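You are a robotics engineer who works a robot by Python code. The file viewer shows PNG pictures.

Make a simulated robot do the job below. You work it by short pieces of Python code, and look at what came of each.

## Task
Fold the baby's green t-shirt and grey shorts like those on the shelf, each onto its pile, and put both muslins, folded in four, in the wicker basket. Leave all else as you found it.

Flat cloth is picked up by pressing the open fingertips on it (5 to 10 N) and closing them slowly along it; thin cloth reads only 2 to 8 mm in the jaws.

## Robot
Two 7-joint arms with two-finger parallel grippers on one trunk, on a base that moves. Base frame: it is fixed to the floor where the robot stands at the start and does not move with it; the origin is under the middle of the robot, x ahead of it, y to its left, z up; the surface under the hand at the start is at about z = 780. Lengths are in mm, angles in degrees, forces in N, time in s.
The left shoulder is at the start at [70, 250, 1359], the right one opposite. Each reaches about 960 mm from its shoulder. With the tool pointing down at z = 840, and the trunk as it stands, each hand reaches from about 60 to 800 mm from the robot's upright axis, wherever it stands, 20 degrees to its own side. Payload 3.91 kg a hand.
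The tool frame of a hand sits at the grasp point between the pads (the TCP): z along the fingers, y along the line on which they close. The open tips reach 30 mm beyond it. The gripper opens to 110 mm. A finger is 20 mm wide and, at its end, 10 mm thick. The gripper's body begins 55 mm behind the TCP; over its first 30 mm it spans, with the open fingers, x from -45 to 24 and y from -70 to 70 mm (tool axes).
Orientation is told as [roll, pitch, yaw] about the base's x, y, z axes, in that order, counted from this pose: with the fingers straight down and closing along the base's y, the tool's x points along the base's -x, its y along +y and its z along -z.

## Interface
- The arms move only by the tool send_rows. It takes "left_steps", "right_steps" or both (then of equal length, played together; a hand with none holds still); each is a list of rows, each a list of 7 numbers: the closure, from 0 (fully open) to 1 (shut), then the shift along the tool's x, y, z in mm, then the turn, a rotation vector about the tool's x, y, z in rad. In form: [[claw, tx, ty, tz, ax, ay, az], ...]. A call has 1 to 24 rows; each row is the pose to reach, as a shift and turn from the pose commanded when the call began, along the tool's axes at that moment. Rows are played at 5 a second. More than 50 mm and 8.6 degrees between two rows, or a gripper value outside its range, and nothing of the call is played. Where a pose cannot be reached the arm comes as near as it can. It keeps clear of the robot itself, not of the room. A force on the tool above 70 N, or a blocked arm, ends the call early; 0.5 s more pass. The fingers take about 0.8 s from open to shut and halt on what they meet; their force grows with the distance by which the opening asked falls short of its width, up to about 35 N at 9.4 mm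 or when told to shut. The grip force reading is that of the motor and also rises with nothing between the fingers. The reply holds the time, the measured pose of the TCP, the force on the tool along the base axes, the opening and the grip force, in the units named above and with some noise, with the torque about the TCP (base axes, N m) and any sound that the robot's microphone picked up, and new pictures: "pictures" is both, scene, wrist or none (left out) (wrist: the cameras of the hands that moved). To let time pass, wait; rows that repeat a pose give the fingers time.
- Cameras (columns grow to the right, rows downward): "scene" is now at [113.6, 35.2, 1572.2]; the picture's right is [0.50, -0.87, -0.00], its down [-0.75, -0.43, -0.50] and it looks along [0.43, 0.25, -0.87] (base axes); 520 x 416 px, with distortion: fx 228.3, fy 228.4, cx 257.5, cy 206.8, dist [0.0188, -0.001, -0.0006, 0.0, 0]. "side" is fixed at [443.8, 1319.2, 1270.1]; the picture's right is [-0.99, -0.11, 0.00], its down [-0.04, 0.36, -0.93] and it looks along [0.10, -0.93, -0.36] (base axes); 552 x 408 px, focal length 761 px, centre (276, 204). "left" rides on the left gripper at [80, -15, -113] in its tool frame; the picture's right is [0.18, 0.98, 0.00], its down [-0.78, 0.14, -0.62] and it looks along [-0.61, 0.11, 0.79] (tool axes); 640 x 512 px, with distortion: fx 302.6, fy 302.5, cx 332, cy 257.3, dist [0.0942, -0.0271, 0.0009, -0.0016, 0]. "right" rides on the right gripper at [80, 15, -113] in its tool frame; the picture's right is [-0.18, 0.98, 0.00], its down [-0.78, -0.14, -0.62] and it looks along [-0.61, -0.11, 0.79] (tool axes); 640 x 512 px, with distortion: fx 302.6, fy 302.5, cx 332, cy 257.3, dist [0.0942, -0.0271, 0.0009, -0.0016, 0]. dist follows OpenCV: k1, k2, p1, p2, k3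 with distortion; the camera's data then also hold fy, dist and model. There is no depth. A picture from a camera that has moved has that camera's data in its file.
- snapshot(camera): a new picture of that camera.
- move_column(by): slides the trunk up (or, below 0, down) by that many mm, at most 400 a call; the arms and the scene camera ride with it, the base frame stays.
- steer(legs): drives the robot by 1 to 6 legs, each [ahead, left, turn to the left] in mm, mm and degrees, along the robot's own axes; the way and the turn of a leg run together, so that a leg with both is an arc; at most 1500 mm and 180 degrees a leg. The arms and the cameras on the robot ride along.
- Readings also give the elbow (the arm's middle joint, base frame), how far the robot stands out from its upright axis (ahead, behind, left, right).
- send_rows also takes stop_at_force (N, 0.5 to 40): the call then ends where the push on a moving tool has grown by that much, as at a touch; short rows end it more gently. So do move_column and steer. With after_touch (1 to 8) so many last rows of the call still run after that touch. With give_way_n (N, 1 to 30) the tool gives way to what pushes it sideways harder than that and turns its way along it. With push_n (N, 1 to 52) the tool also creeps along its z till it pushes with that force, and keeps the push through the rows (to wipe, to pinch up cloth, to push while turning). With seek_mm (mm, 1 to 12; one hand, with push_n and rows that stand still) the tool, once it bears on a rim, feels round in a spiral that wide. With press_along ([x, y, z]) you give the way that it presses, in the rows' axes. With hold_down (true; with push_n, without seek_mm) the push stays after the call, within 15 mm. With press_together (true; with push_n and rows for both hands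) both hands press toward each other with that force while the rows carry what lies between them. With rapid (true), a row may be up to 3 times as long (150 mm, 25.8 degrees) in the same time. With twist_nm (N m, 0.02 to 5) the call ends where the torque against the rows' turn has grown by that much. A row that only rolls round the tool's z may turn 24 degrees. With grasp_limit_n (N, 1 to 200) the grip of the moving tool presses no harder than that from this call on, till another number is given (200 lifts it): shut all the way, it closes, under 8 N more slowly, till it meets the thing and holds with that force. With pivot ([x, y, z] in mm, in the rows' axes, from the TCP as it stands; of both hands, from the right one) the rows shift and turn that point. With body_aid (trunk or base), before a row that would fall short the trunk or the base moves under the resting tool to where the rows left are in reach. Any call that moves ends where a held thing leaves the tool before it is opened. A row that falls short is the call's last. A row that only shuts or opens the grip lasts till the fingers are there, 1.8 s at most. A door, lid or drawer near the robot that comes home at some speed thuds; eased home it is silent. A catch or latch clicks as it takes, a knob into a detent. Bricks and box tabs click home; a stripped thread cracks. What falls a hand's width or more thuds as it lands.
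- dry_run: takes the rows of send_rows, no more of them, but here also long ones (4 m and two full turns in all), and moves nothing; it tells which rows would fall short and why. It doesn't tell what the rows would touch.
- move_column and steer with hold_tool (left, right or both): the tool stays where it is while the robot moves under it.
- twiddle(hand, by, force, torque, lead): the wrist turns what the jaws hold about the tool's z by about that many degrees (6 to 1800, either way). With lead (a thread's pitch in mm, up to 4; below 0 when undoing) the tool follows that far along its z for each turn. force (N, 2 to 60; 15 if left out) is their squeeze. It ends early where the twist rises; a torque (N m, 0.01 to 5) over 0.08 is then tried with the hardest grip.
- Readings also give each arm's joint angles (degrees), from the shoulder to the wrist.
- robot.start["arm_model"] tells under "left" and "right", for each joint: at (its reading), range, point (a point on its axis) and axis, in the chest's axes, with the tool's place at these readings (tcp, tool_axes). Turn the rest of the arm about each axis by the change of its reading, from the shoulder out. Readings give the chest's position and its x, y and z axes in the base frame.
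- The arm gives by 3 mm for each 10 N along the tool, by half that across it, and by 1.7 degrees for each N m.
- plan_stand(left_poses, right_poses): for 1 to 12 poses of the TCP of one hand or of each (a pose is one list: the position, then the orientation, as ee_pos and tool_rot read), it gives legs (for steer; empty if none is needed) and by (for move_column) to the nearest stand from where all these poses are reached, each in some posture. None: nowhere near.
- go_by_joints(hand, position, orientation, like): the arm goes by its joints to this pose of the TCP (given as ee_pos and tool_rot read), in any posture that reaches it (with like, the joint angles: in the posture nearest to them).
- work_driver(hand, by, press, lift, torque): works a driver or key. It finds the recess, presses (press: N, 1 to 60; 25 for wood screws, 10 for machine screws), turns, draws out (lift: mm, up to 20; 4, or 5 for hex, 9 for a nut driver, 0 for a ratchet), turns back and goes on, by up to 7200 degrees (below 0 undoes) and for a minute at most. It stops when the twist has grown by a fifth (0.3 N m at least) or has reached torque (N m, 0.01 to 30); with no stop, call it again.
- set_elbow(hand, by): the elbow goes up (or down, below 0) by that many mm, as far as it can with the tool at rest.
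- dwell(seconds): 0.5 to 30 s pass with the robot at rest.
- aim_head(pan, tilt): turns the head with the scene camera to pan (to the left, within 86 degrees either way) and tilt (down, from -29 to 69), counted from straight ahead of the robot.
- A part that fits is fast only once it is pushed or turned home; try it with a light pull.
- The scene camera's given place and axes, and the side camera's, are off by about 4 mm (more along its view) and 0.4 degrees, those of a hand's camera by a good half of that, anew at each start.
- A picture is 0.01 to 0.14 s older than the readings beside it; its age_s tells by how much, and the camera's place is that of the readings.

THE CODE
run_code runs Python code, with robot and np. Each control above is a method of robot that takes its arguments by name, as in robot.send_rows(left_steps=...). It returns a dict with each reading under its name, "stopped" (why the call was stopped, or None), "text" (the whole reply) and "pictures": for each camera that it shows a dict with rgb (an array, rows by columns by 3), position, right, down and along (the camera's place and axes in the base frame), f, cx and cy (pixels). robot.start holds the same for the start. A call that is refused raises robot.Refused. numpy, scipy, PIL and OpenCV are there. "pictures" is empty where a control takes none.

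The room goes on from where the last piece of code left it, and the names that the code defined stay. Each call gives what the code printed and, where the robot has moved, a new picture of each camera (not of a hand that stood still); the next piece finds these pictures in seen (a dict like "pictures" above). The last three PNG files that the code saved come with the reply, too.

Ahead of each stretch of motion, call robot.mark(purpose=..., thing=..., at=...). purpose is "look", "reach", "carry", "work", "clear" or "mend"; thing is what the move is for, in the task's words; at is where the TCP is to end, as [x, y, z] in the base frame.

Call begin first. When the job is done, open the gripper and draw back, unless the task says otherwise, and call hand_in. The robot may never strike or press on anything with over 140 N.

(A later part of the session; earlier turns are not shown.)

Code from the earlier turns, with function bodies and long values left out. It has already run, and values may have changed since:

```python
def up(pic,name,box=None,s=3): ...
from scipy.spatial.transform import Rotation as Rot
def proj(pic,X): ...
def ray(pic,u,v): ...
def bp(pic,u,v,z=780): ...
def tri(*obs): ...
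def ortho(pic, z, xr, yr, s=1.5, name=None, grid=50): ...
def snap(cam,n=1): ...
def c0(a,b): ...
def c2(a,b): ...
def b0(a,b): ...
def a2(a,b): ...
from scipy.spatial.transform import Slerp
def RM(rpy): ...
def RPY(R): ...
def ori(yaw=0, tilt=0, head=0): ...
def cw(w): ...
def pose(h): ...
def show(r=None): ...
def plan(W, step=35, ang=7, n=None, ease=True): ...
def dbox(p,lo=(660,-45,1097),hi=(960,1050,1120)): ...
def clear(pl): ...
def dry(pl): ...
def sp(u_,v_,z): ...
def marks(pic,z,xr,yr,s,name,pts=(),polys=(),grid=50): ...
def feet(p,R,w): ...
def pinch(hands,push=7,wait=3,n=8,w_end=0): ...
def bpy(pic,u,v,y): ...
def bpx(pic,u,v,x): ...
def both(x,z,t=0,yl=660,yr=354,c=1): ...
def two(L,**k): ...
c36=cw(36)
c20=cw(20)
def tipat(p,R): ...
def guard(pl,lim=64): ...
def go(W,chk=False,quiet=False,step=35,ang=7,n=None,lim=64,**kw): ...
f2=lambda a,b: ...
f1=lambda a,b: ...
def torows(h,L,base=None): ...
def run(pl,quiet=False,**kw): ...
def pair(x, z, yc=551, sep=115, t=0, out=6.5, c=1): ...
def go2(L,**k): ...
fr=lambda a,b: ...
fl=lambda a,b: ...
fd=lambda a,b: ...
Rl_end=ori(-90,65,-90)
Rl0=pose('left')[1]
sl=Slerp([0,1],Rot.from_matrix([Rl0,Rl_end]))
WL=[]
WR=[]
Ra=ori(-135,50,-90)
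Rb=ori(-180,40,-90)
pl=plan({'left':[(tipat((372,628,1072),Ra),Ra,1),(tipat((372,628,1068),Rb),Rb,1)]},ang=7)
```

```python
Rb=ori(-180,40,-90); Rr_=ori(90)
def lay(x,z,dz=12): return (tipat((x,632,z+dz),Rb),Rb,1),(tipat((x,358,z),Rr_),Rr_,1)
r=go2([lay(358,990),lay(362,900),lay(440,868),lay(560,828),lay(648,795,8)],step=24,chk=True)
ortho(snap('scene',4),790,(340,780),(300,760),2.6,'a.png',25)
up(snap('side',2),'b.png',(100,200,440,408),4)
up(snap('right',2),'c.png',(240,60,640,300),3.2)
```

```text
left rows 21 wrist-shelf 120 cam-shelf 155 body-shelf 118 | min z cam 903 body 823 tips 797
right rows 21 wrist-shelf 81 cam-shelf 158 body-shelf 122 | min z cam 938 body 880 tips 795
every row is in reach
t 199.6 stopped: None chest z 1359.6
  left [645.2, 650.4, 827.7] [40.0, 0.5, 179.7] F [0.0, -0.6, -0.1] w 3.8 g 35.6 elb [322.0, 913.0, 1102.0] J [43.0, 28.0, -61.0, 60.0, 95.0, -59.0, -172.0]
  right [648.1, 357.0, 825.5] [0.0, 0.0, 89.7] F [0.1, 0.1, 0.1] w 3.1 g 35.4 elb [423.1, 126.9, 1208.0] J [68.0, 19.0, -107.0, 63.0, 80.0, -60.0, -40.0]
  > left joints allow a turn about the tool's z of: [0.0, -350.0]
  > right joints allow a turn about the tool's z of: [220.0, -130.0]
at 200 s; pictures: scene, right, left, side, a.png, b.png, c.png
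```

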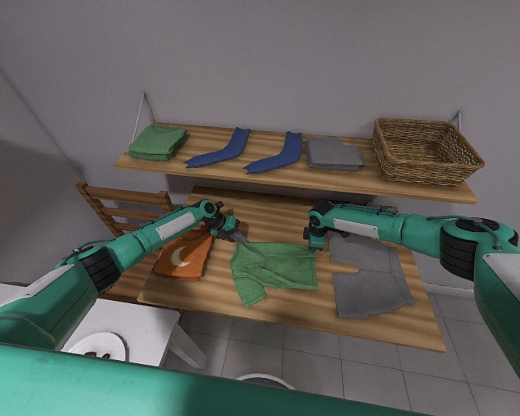

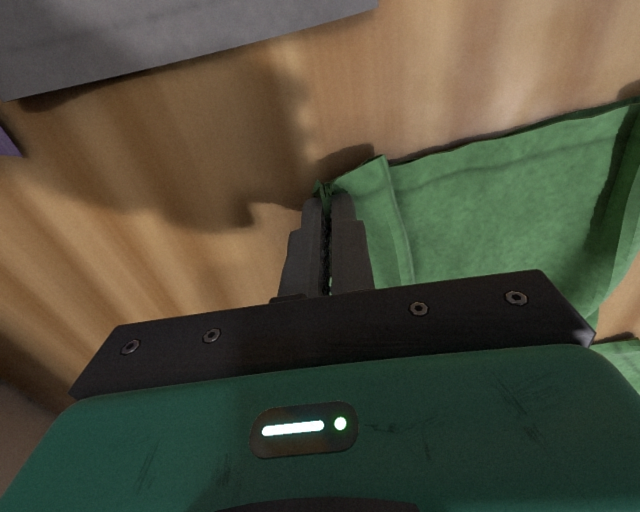

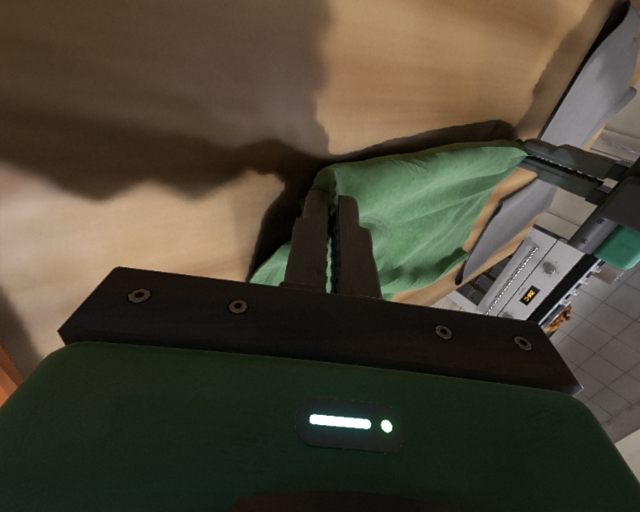

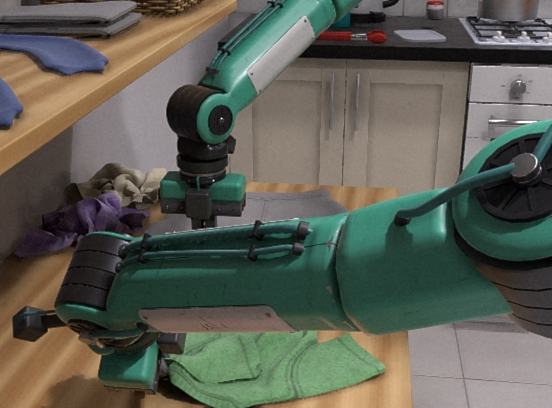

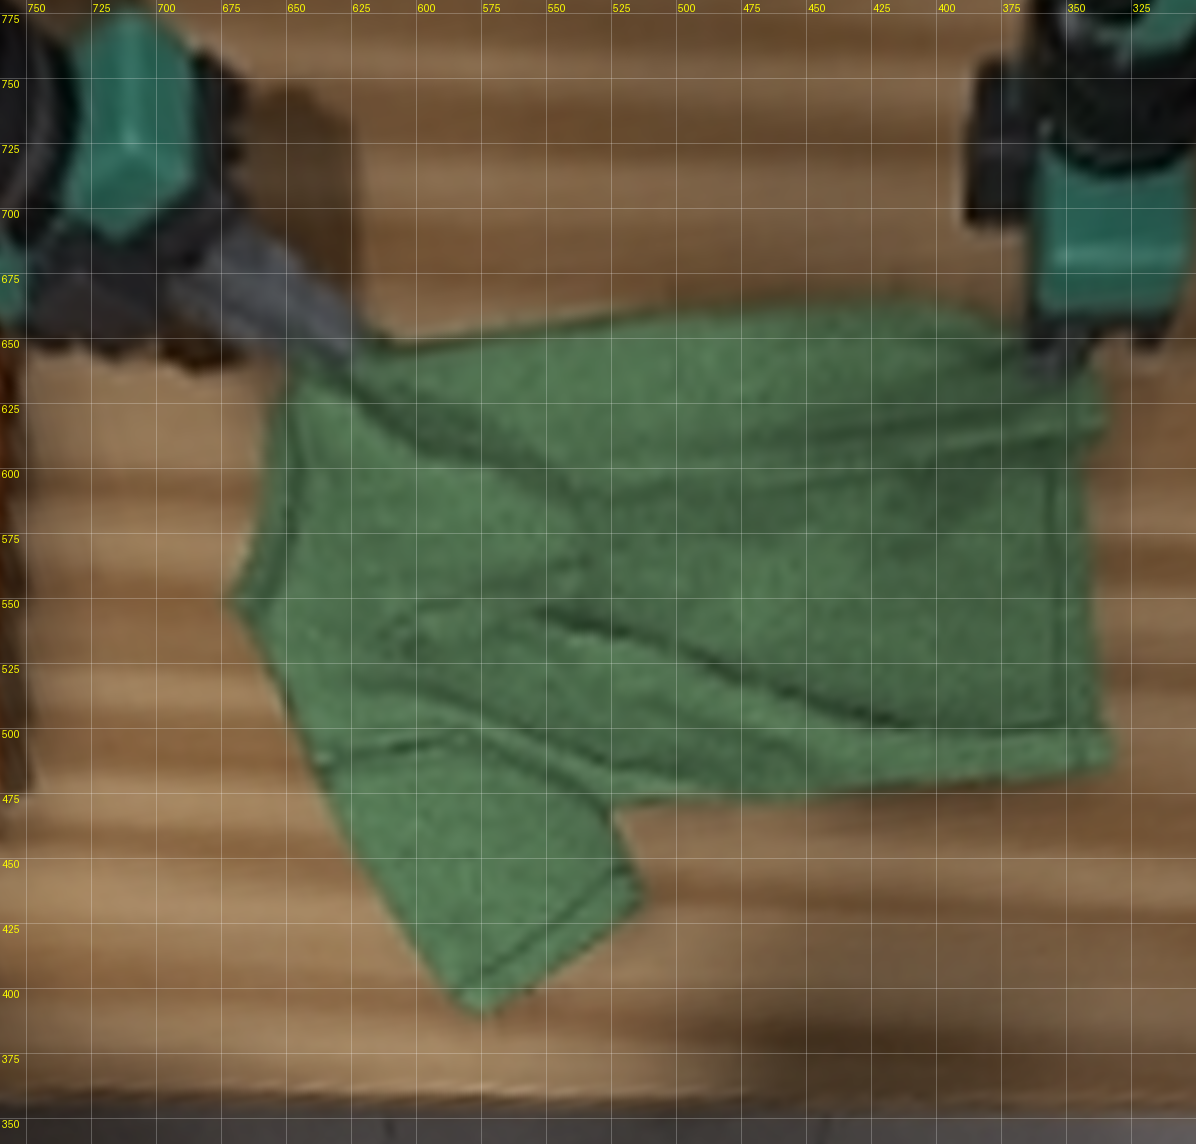

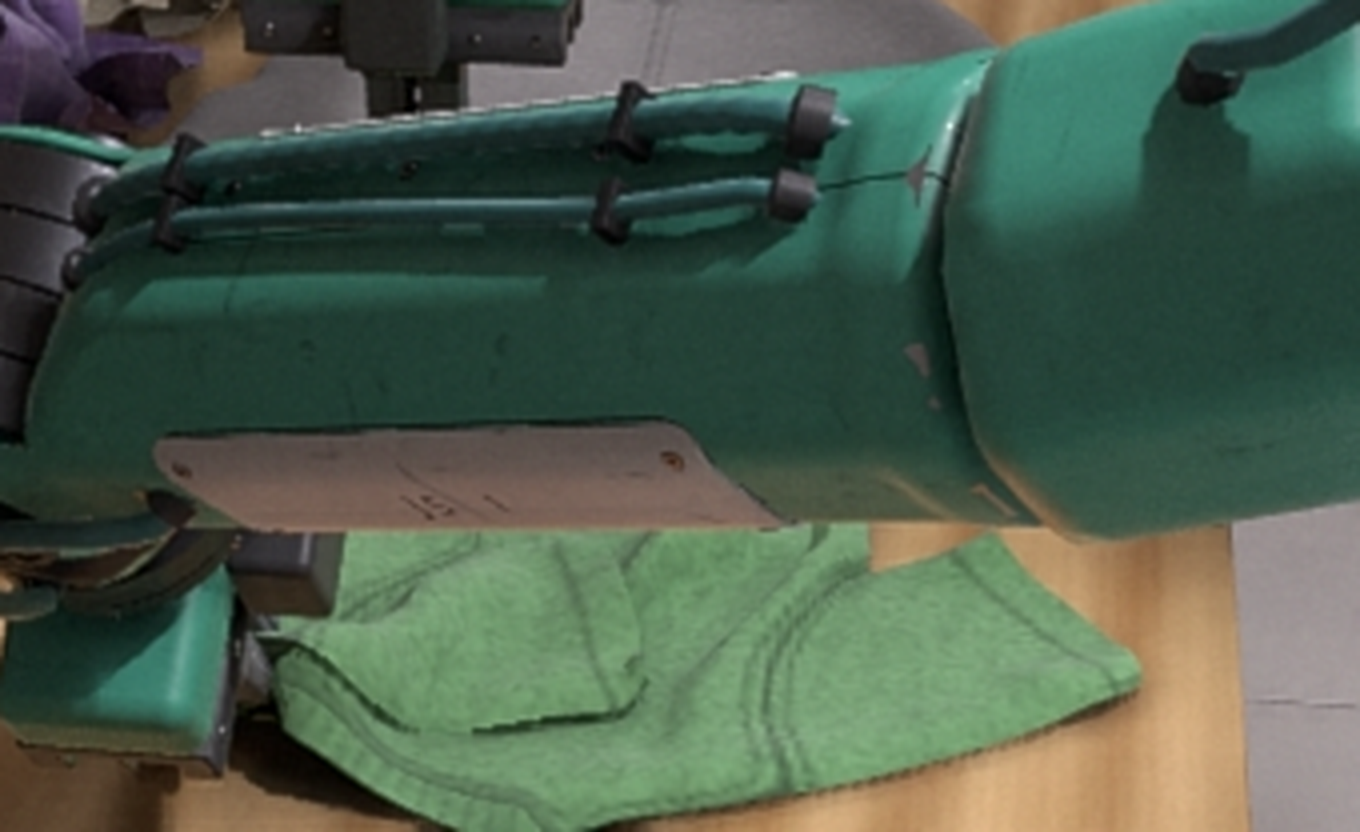

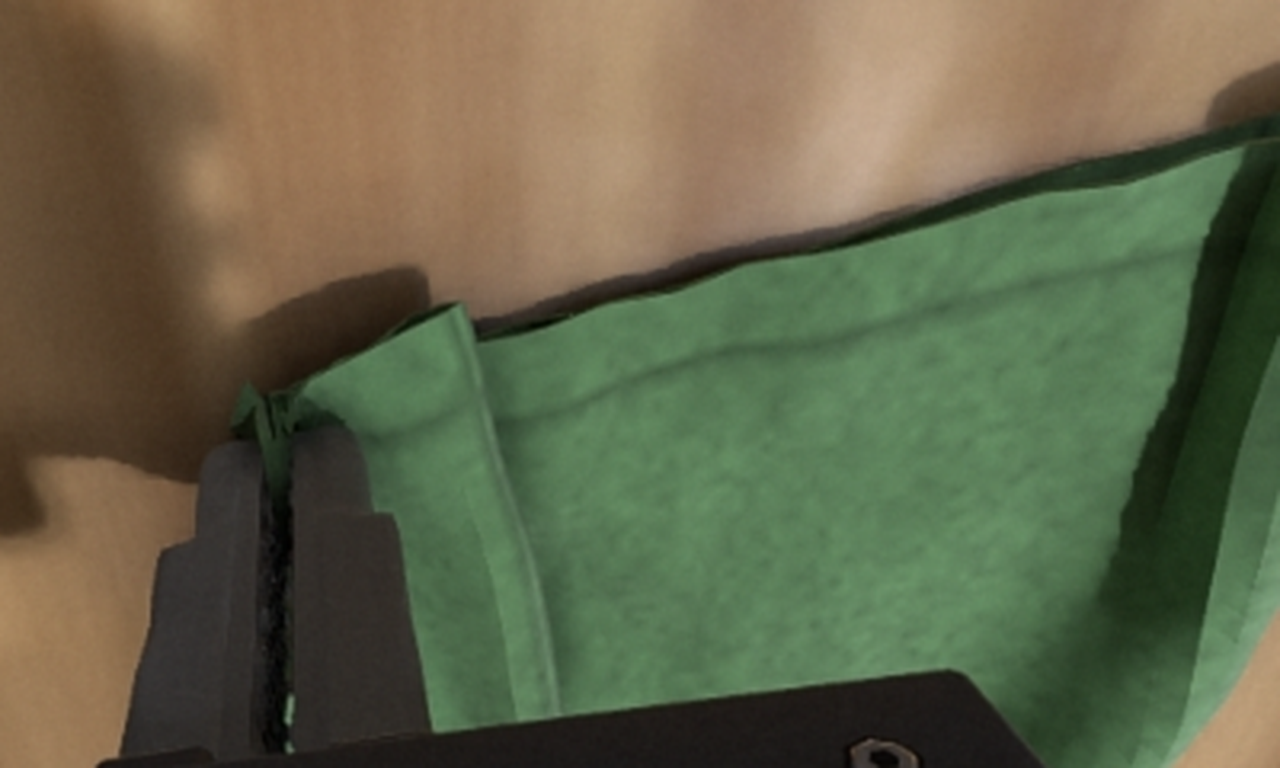

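```python
c22=cw(22)
go({'left':[(None,None,c22)],'right':[(None,None,cw(20))]},n=2,quiet=True)
Rb=ori(-180,40,-90); Rc=ori(-150,22,-50); Rd=ori(-110,8,-20)
r=go({'left':[(tipat((646,655,820),Rb),Rb,c22),(tipat((630,672,862),Rb),Rb,c22),(tipat((540,640,865),Rc),Rc,c36),((450,595,868),Rd,c36),((410,576,842),ori(-90),c36)],
      'right':[(tipat((680,357,797),ori(90,10)),ori(90,10),cw(20)),(tipat((690,357,832),ori(90,22)),ori(90,22),cw(20)),((610,354,876),ori(90,16),c36),((535,352,868),ori(90,4),c36),((500,350,842),ori(90),c36)]},step=35,chk=True)
marks(snap('left'),787,(340,740),(480,740),3,'a.png',polys=feet(*pose('left'),36),grid=25)
marks(snap('right'),787,(340,740),(250,490),3,'b.png',polys=feet(*pose('right'),36),grid=25)
ortho(snap('scene',4),790,(340,780),(300,760),2.6,'c.png',25)
```

```text
left rows 19 wrist-shelf 73 cam-shelf 117 body-shelf 75 | min z cam 908 body 828 tips 794
right rows 19 wrist-shelf 76 cam-shelf 136 body-shelf 86 | min z cam 935 body 868 tips 794
every row is in reach
t 214.7 stopped: None chest z 1358.5
  left [409.8, 574.7, 842.5] [-0.2, 0.3, -89.7] F [0.2, -0.4, 0.1] w 35.7 g 0.1 elb [223.1, 894.9, 1022.9] J [23.0, 26.0, -61.0, 106.0, 32.0, -94.0, -28.0]
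  right [499.8, 348.0, 841.0] [-0.4, 0.0, 90.1] F [0.5, -0.1, 0.1] w 35.3 g 0.1 elb [396.9, 47.8, 1227.9] J [70.0, 31.0, -114.0, 96.0, 65.0, -59.0, -14.0]
  > left joints allow a turn about the tool's z of: [190.0, -180.0]
  > right joints allow a turn about the tool's z of: [250.0, -160.0]
at 215 s; pictures: scene, right, left, side, a.png, b.png, c.png
```

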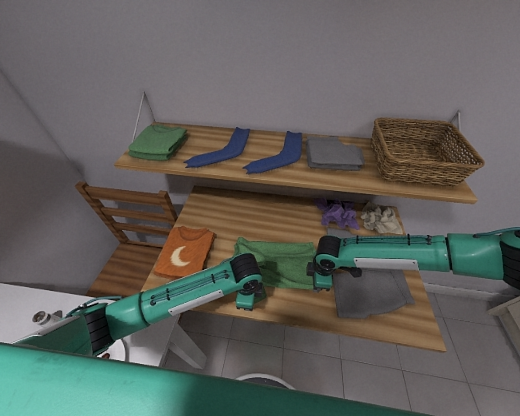

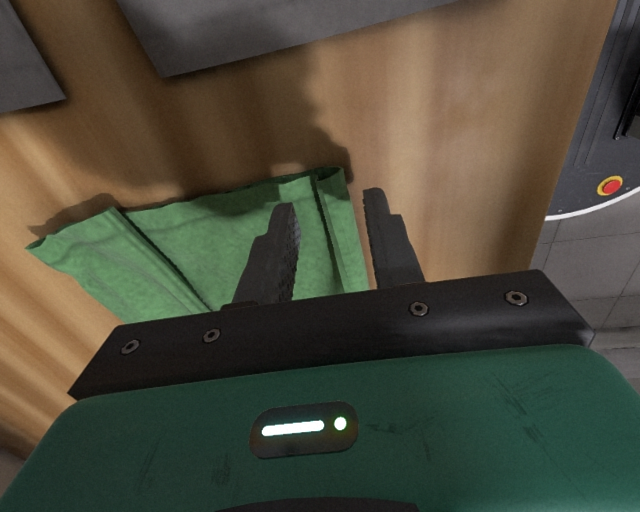

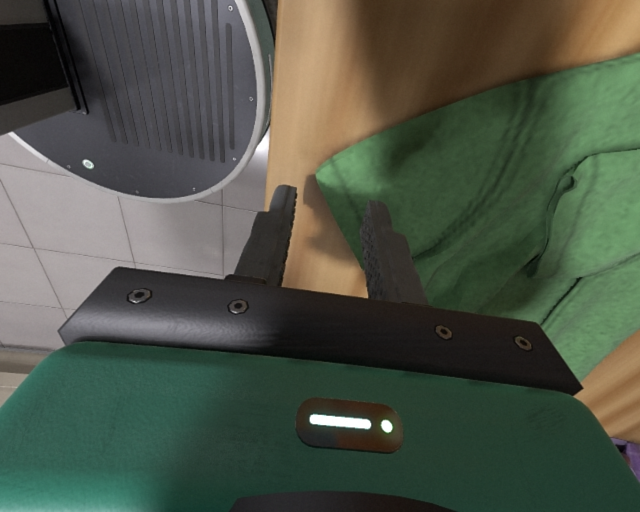

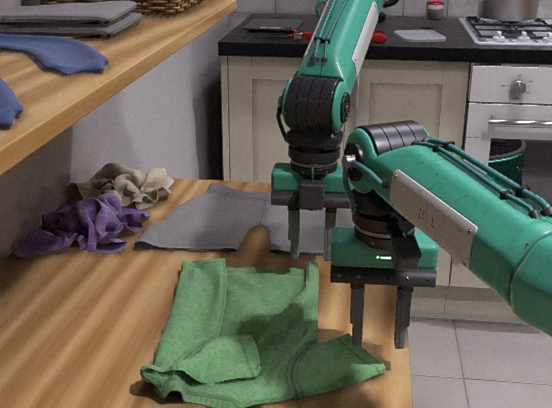

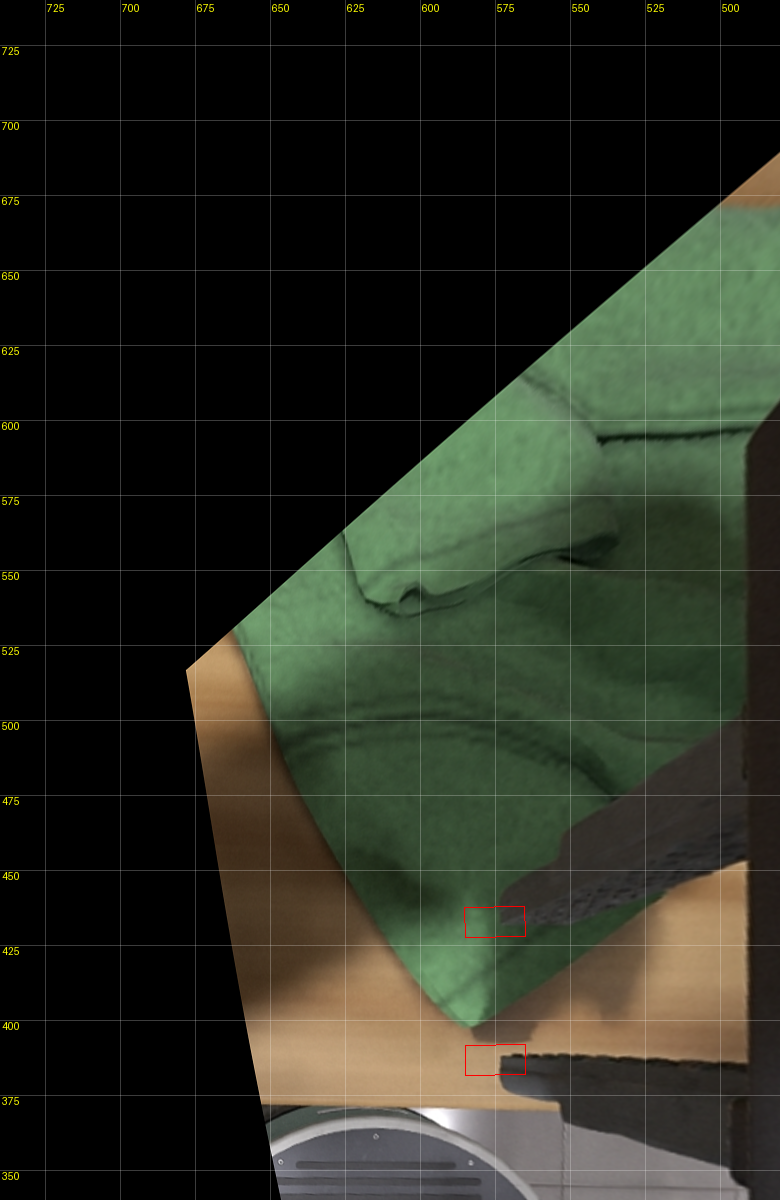

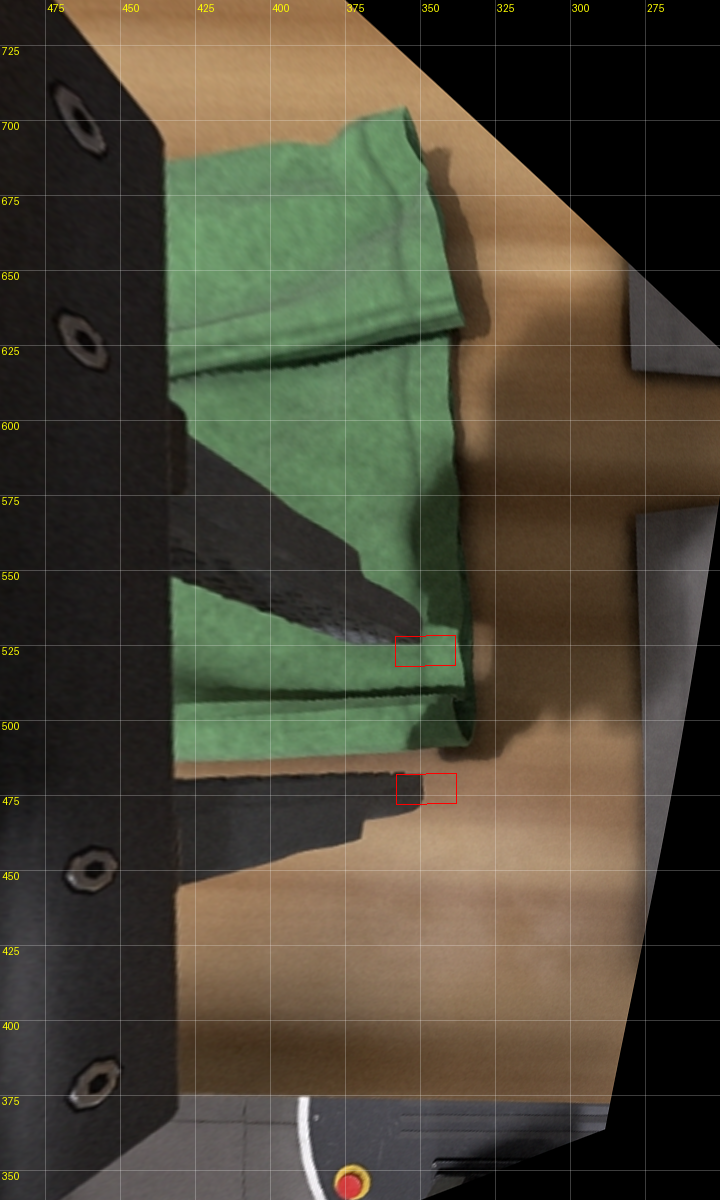

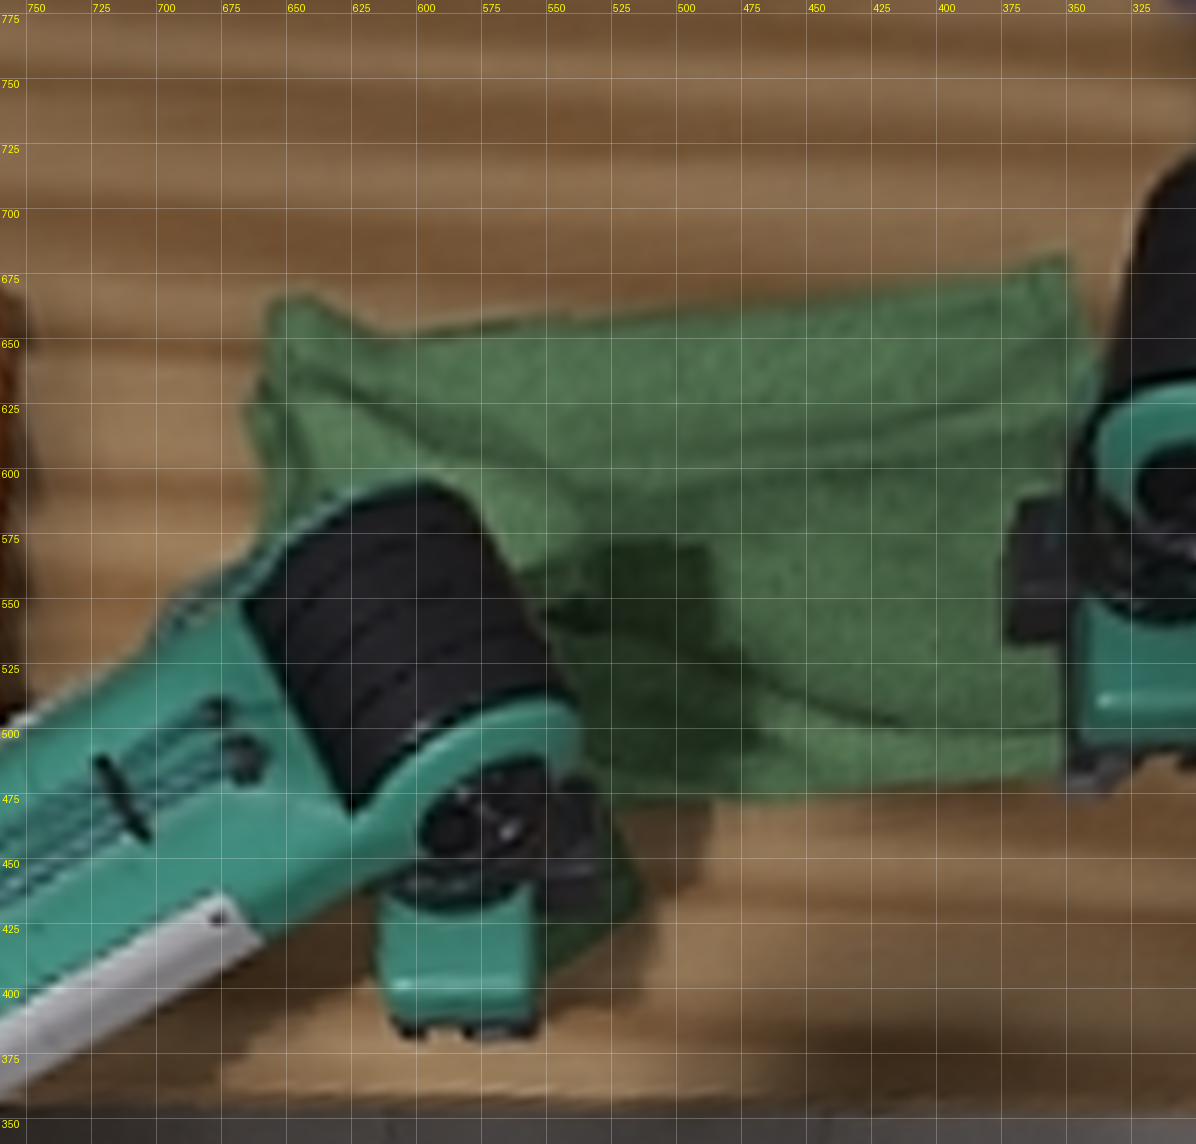

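```python
robot.mark(purpose="reach",thing="green t-shirt",at=[414,587,812])
go({'left':[((414,587,818),ori(-87),None)],'right':[((505,354,818),ori(94),cw(42))]},n=3,quiet=True)
r=pinch(['left','right'],push=7,wait=4,n=7)
marks(snap('left'),788,(340,740),(480,740),3,'a.png',grid=25)
marks(snap('right'),788,(340,740),(250,490),3,'b.png',grid=25)
ortho(snap('scene',4),790,(340,780),(300,760),2.6,'c.png',25)
```

```text
t 224.9 stopped: None chest z 1358.5
  left [415.1, 586.5, 811.9] [0.3, -0.5, -87.3] F [0.9, -0.3, 6.4] w 2.7 g 35.2 elb [213.1, 899.9, 1021.0] J [21.0, 26.0, -61.0, 102.0, 31.0, -89.0, -28.0]
  right [506.2, 355.1, 812.5] [0.0, -0.1, 94.0] F [0.9, 0.0, 6.6] w 2.7 g 34.7 elb [398.8, 65.0, 1209.9] J [67.0, 28.0, -114.0, 90.0, 66.0, -57.0, -20.0]
  > left joints allow a turn about the tool's z of: [190.0, -180.0]
  > right joints allow a turn about the tool's z of: [250.0, -160.0]
at 225 s; pictures: scene, right, left, side, a.png, b.png, c.png
```

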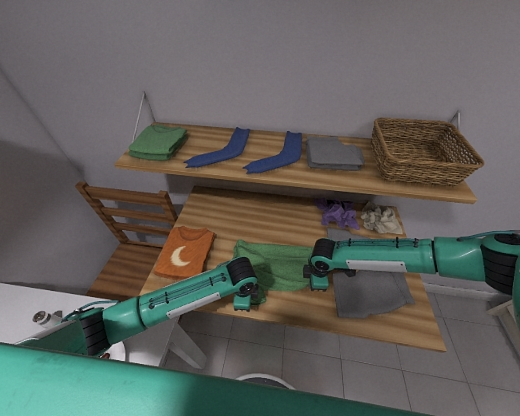

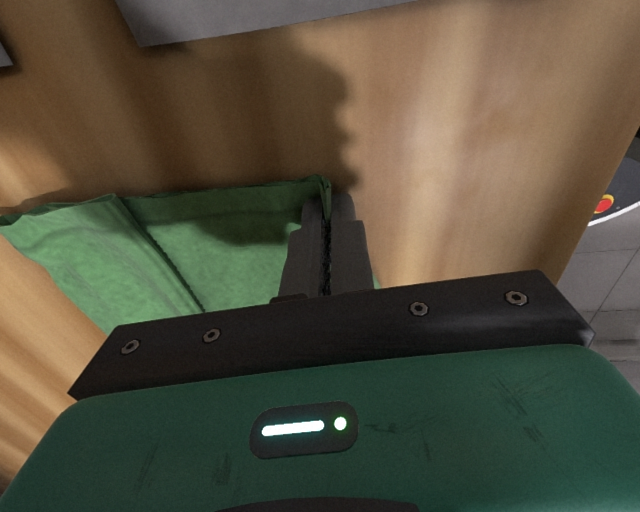

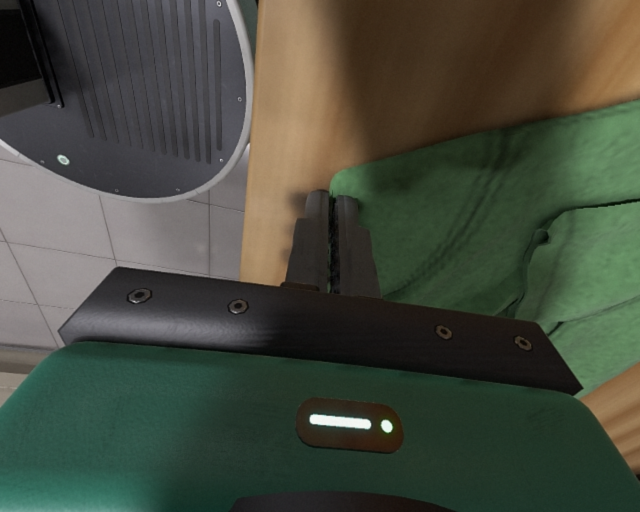

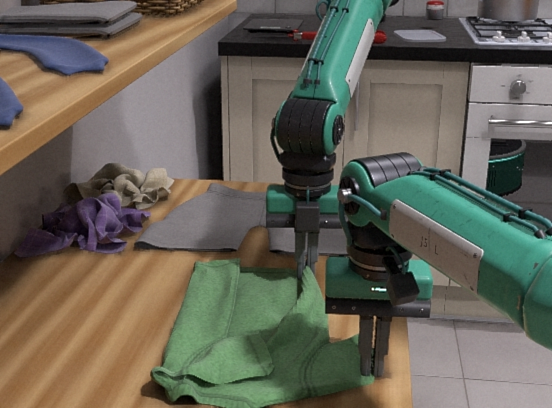

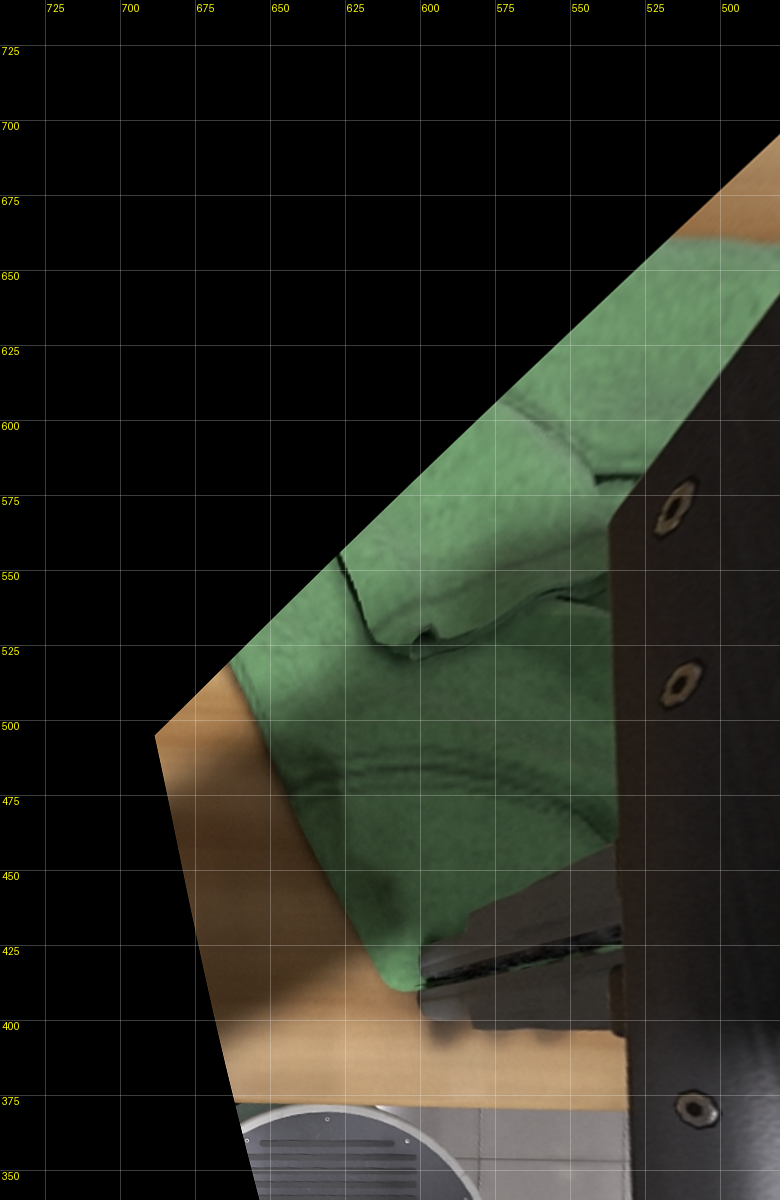

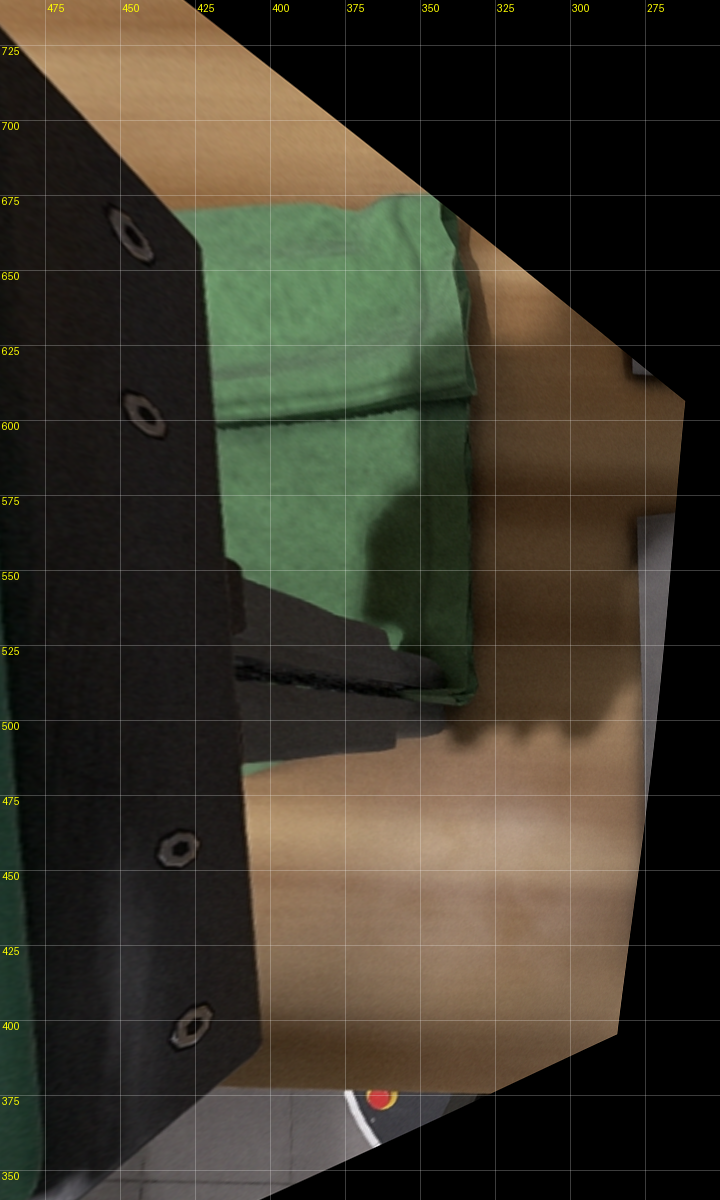

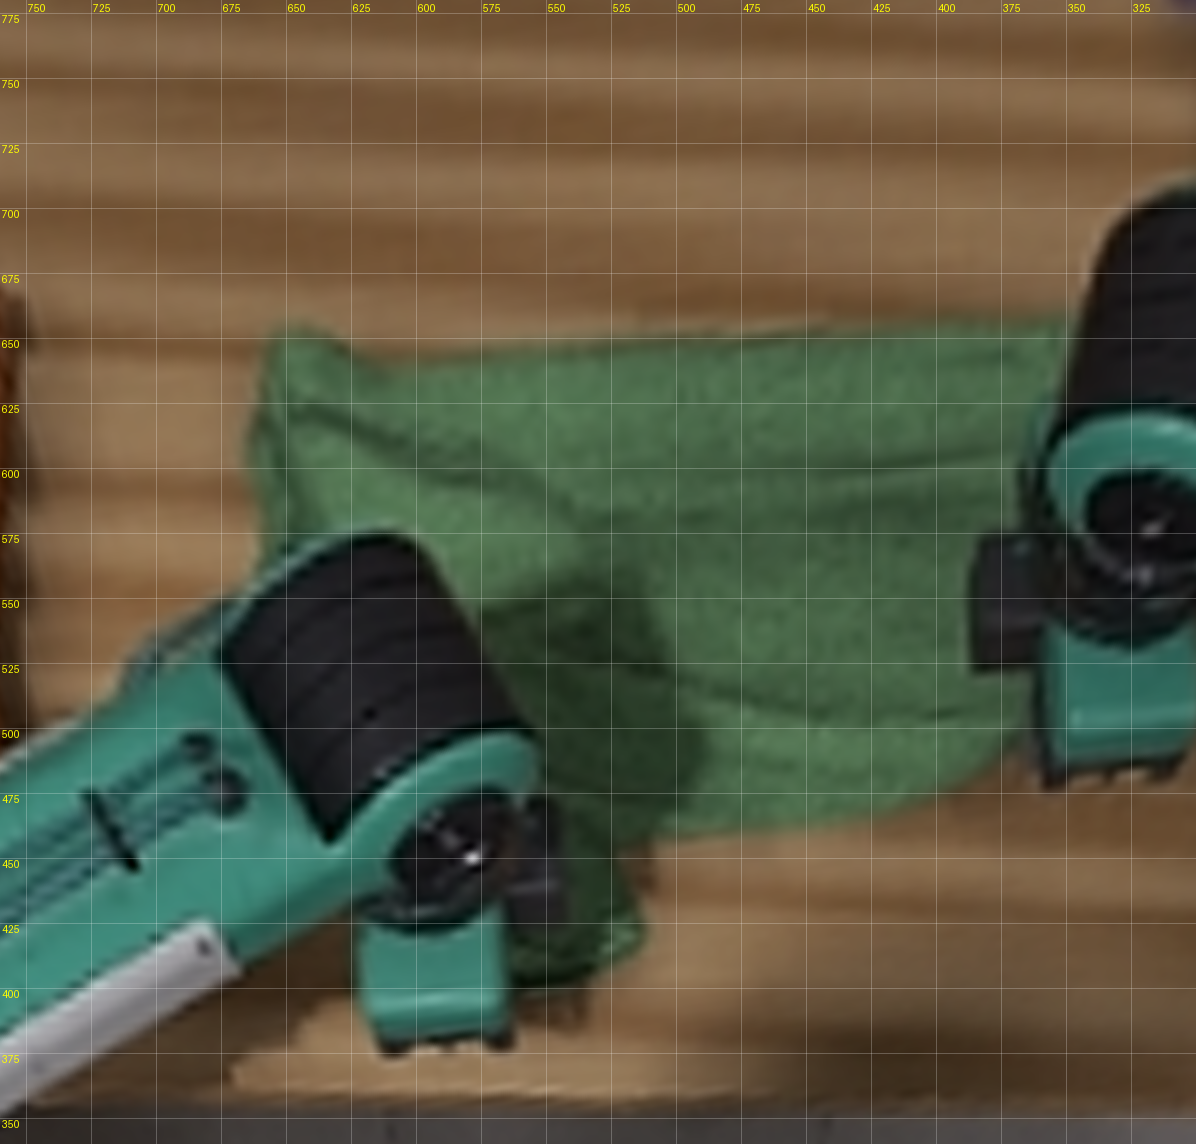

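```python
oL,oR=ori(-86),ori(94)
robot.mark(purpose="work",thing="green t-shirt",at=[612,602,828])
r=go({'left':[((440,589,848),oL,1),((509,595,878),oL,1),((575,601,858),oL,1),((612,604,828),oL,1)],
      'right':[((511,355,827),oR,1),((527,356,835),oR,1),((542,357,831),oR,1),((553,358,823),oR,1)]},step=18)
up(snap('left',2),'a.png',(100,0,500,300),3)
up(snap('side',2),'b.png',(110,240,350,408),5)
ortho(snap('scene',4),792,(440,740),(300,720),3,'c.png',25)
```

```text
t 228.4 stopped: None chest z 1358.4
  left [611.1, 605.0, 829.2] [0.0, 0.3, -86.1] F [-0.2, -0.3, 0.1] w 2.7 g 35.4 elb [321.9, 837.1, 1063.9] J [39.0, 17.0, -55.0, 72.0, 40.0, -86.0, -45.0]
  right [551.8, 357.1, 824.1] [0.2, -0.1, 94.1] F [0.0, 0.3, 0.2] w 2.7 g 34.8 elb [406.7, 78.1, 1214.9] J [68.0, 26.0, -111.0, 84.0, 71.0, -58.0, -27.0]
  > left joints allow a turn about the tool's z of: [140.0, -210.0]
  > right joints allow a turn about the tool's z of: [210.0, -140.0]
at 228 s; pictures: scene, right, left, side, a.png, b.png, c.png
```

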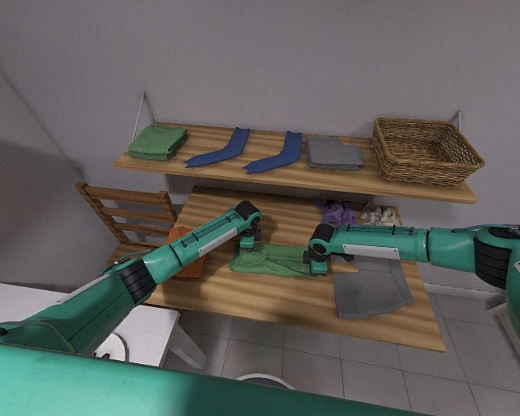

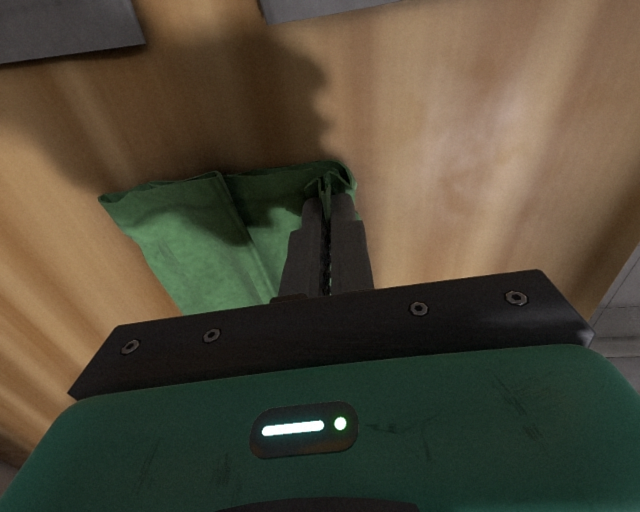

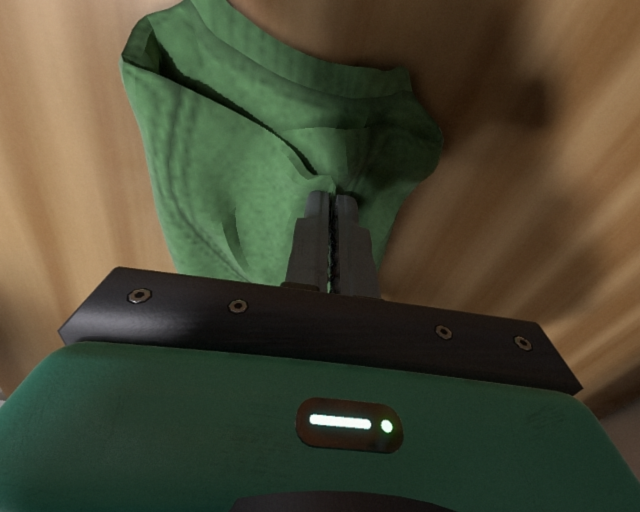

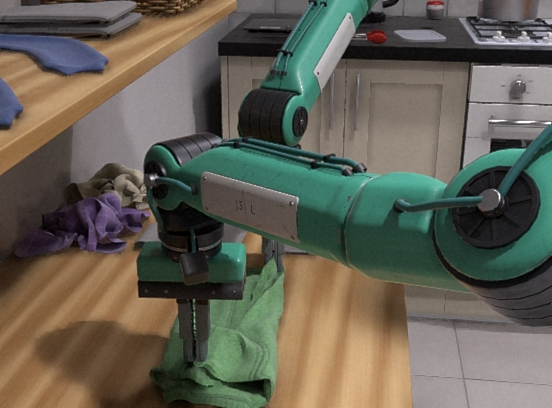

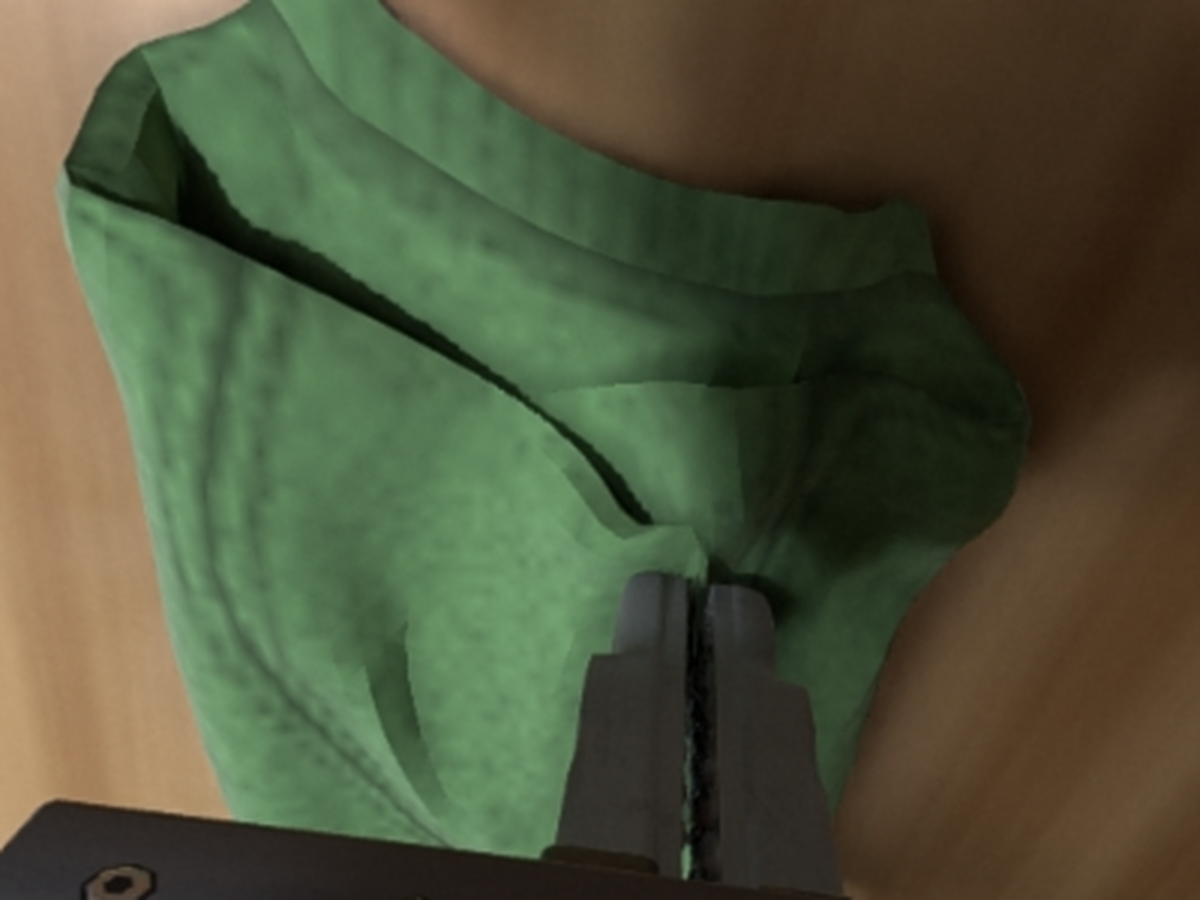

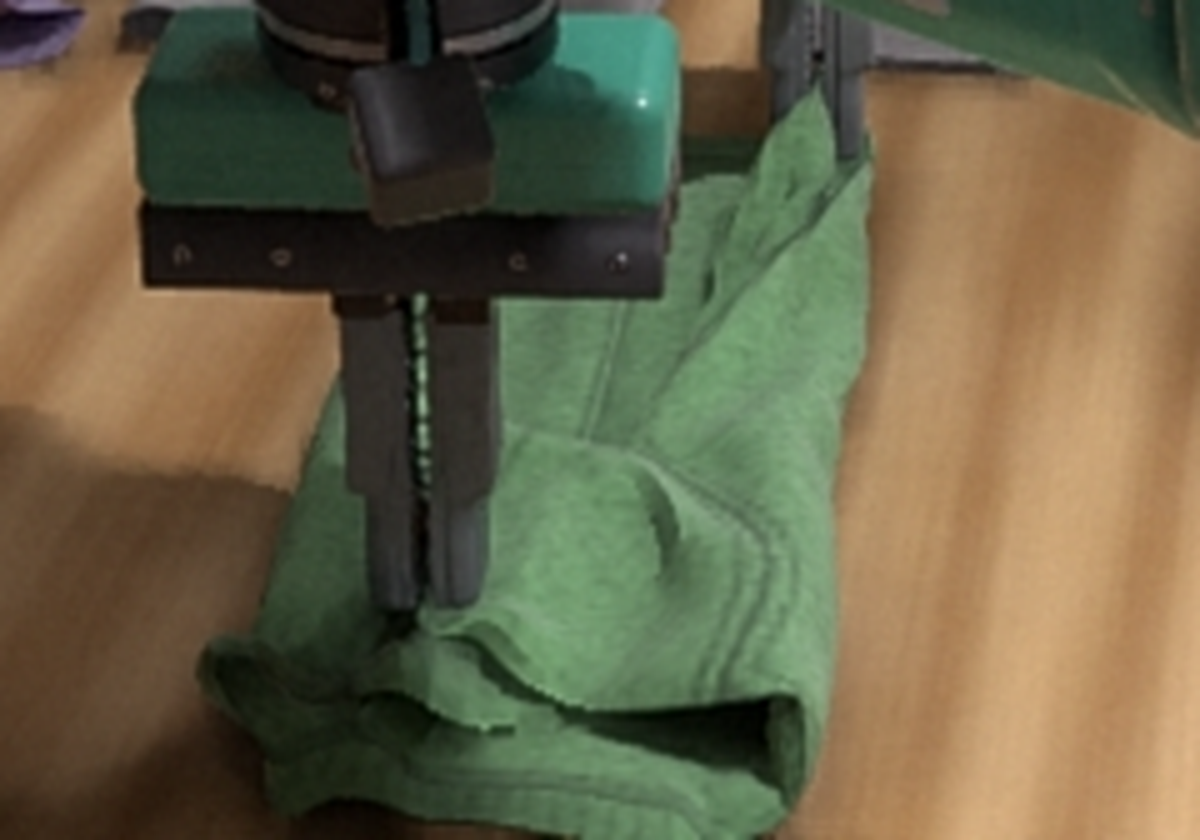

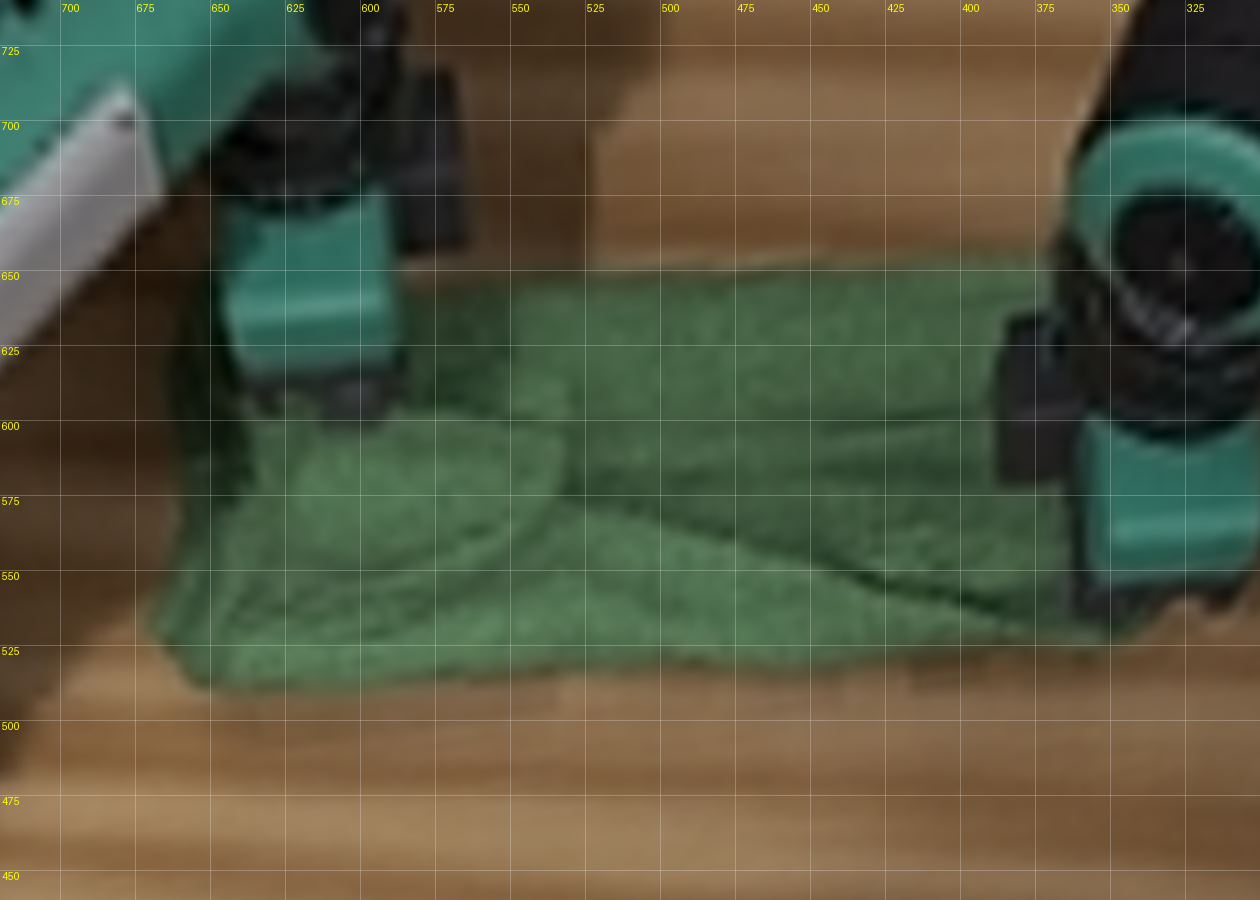

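```python
robot.mark(purpose="clear",thing="green t-shirt",at=[520,720,920])
go({'left':[(None,None,c20)],'right':[(None,None,c20)]},n=2,quiet=True)
r=go({'left':[((634,606,832),ori(-86,6),c20),((630,612,862),ori(-86,16),c20),((570,680,905),ori(-88,10),c36)],
      'right':[((592,360,824),ori(94,4),c20),((602,358,852),ori(94,10),c20),((580,345,885),ori(90,10),c36)]},step=22)
up(snap('right',2),'a.png',(150,80,520,300),3.4)
up(snap('side',2),'b.png',(110,240,350,408),5)
ortho(snap('scene',4),792,(440,740),(300,720),3,'c.png',25)
```

```text
t 232.3 stopped: None chest z 1358.5
  left [569.7, 680.1, 904.1] [10.2, -0.6, -87.8] F [0.1, -0.1, -0.1] w 34.6 g 0.1 elb [271.1, 943.0, 1079.0] J [34.0, 33.0, -52.0, 98.0, 38.0, -87.0, -41.0]
  right [579.8, 344.2, 884.5] [-10.2, -0.1, 90.1] F [0.2, 0.2, -0.2] w 34.6 g 0.0 elb [406.0, 49.0, 1252.1] J [74.0, 31.0, -111.0, 93.0, 61.0, -59.0, -16.0]
  > left joints allow a turn about the tool's z of: [150.0, -210.0]
  > right joints allow a turn about the tool's z of: [250.0, -170.0]
at 232 s; pictures: scene, right, left, side, a.png, b.png, c.png
```

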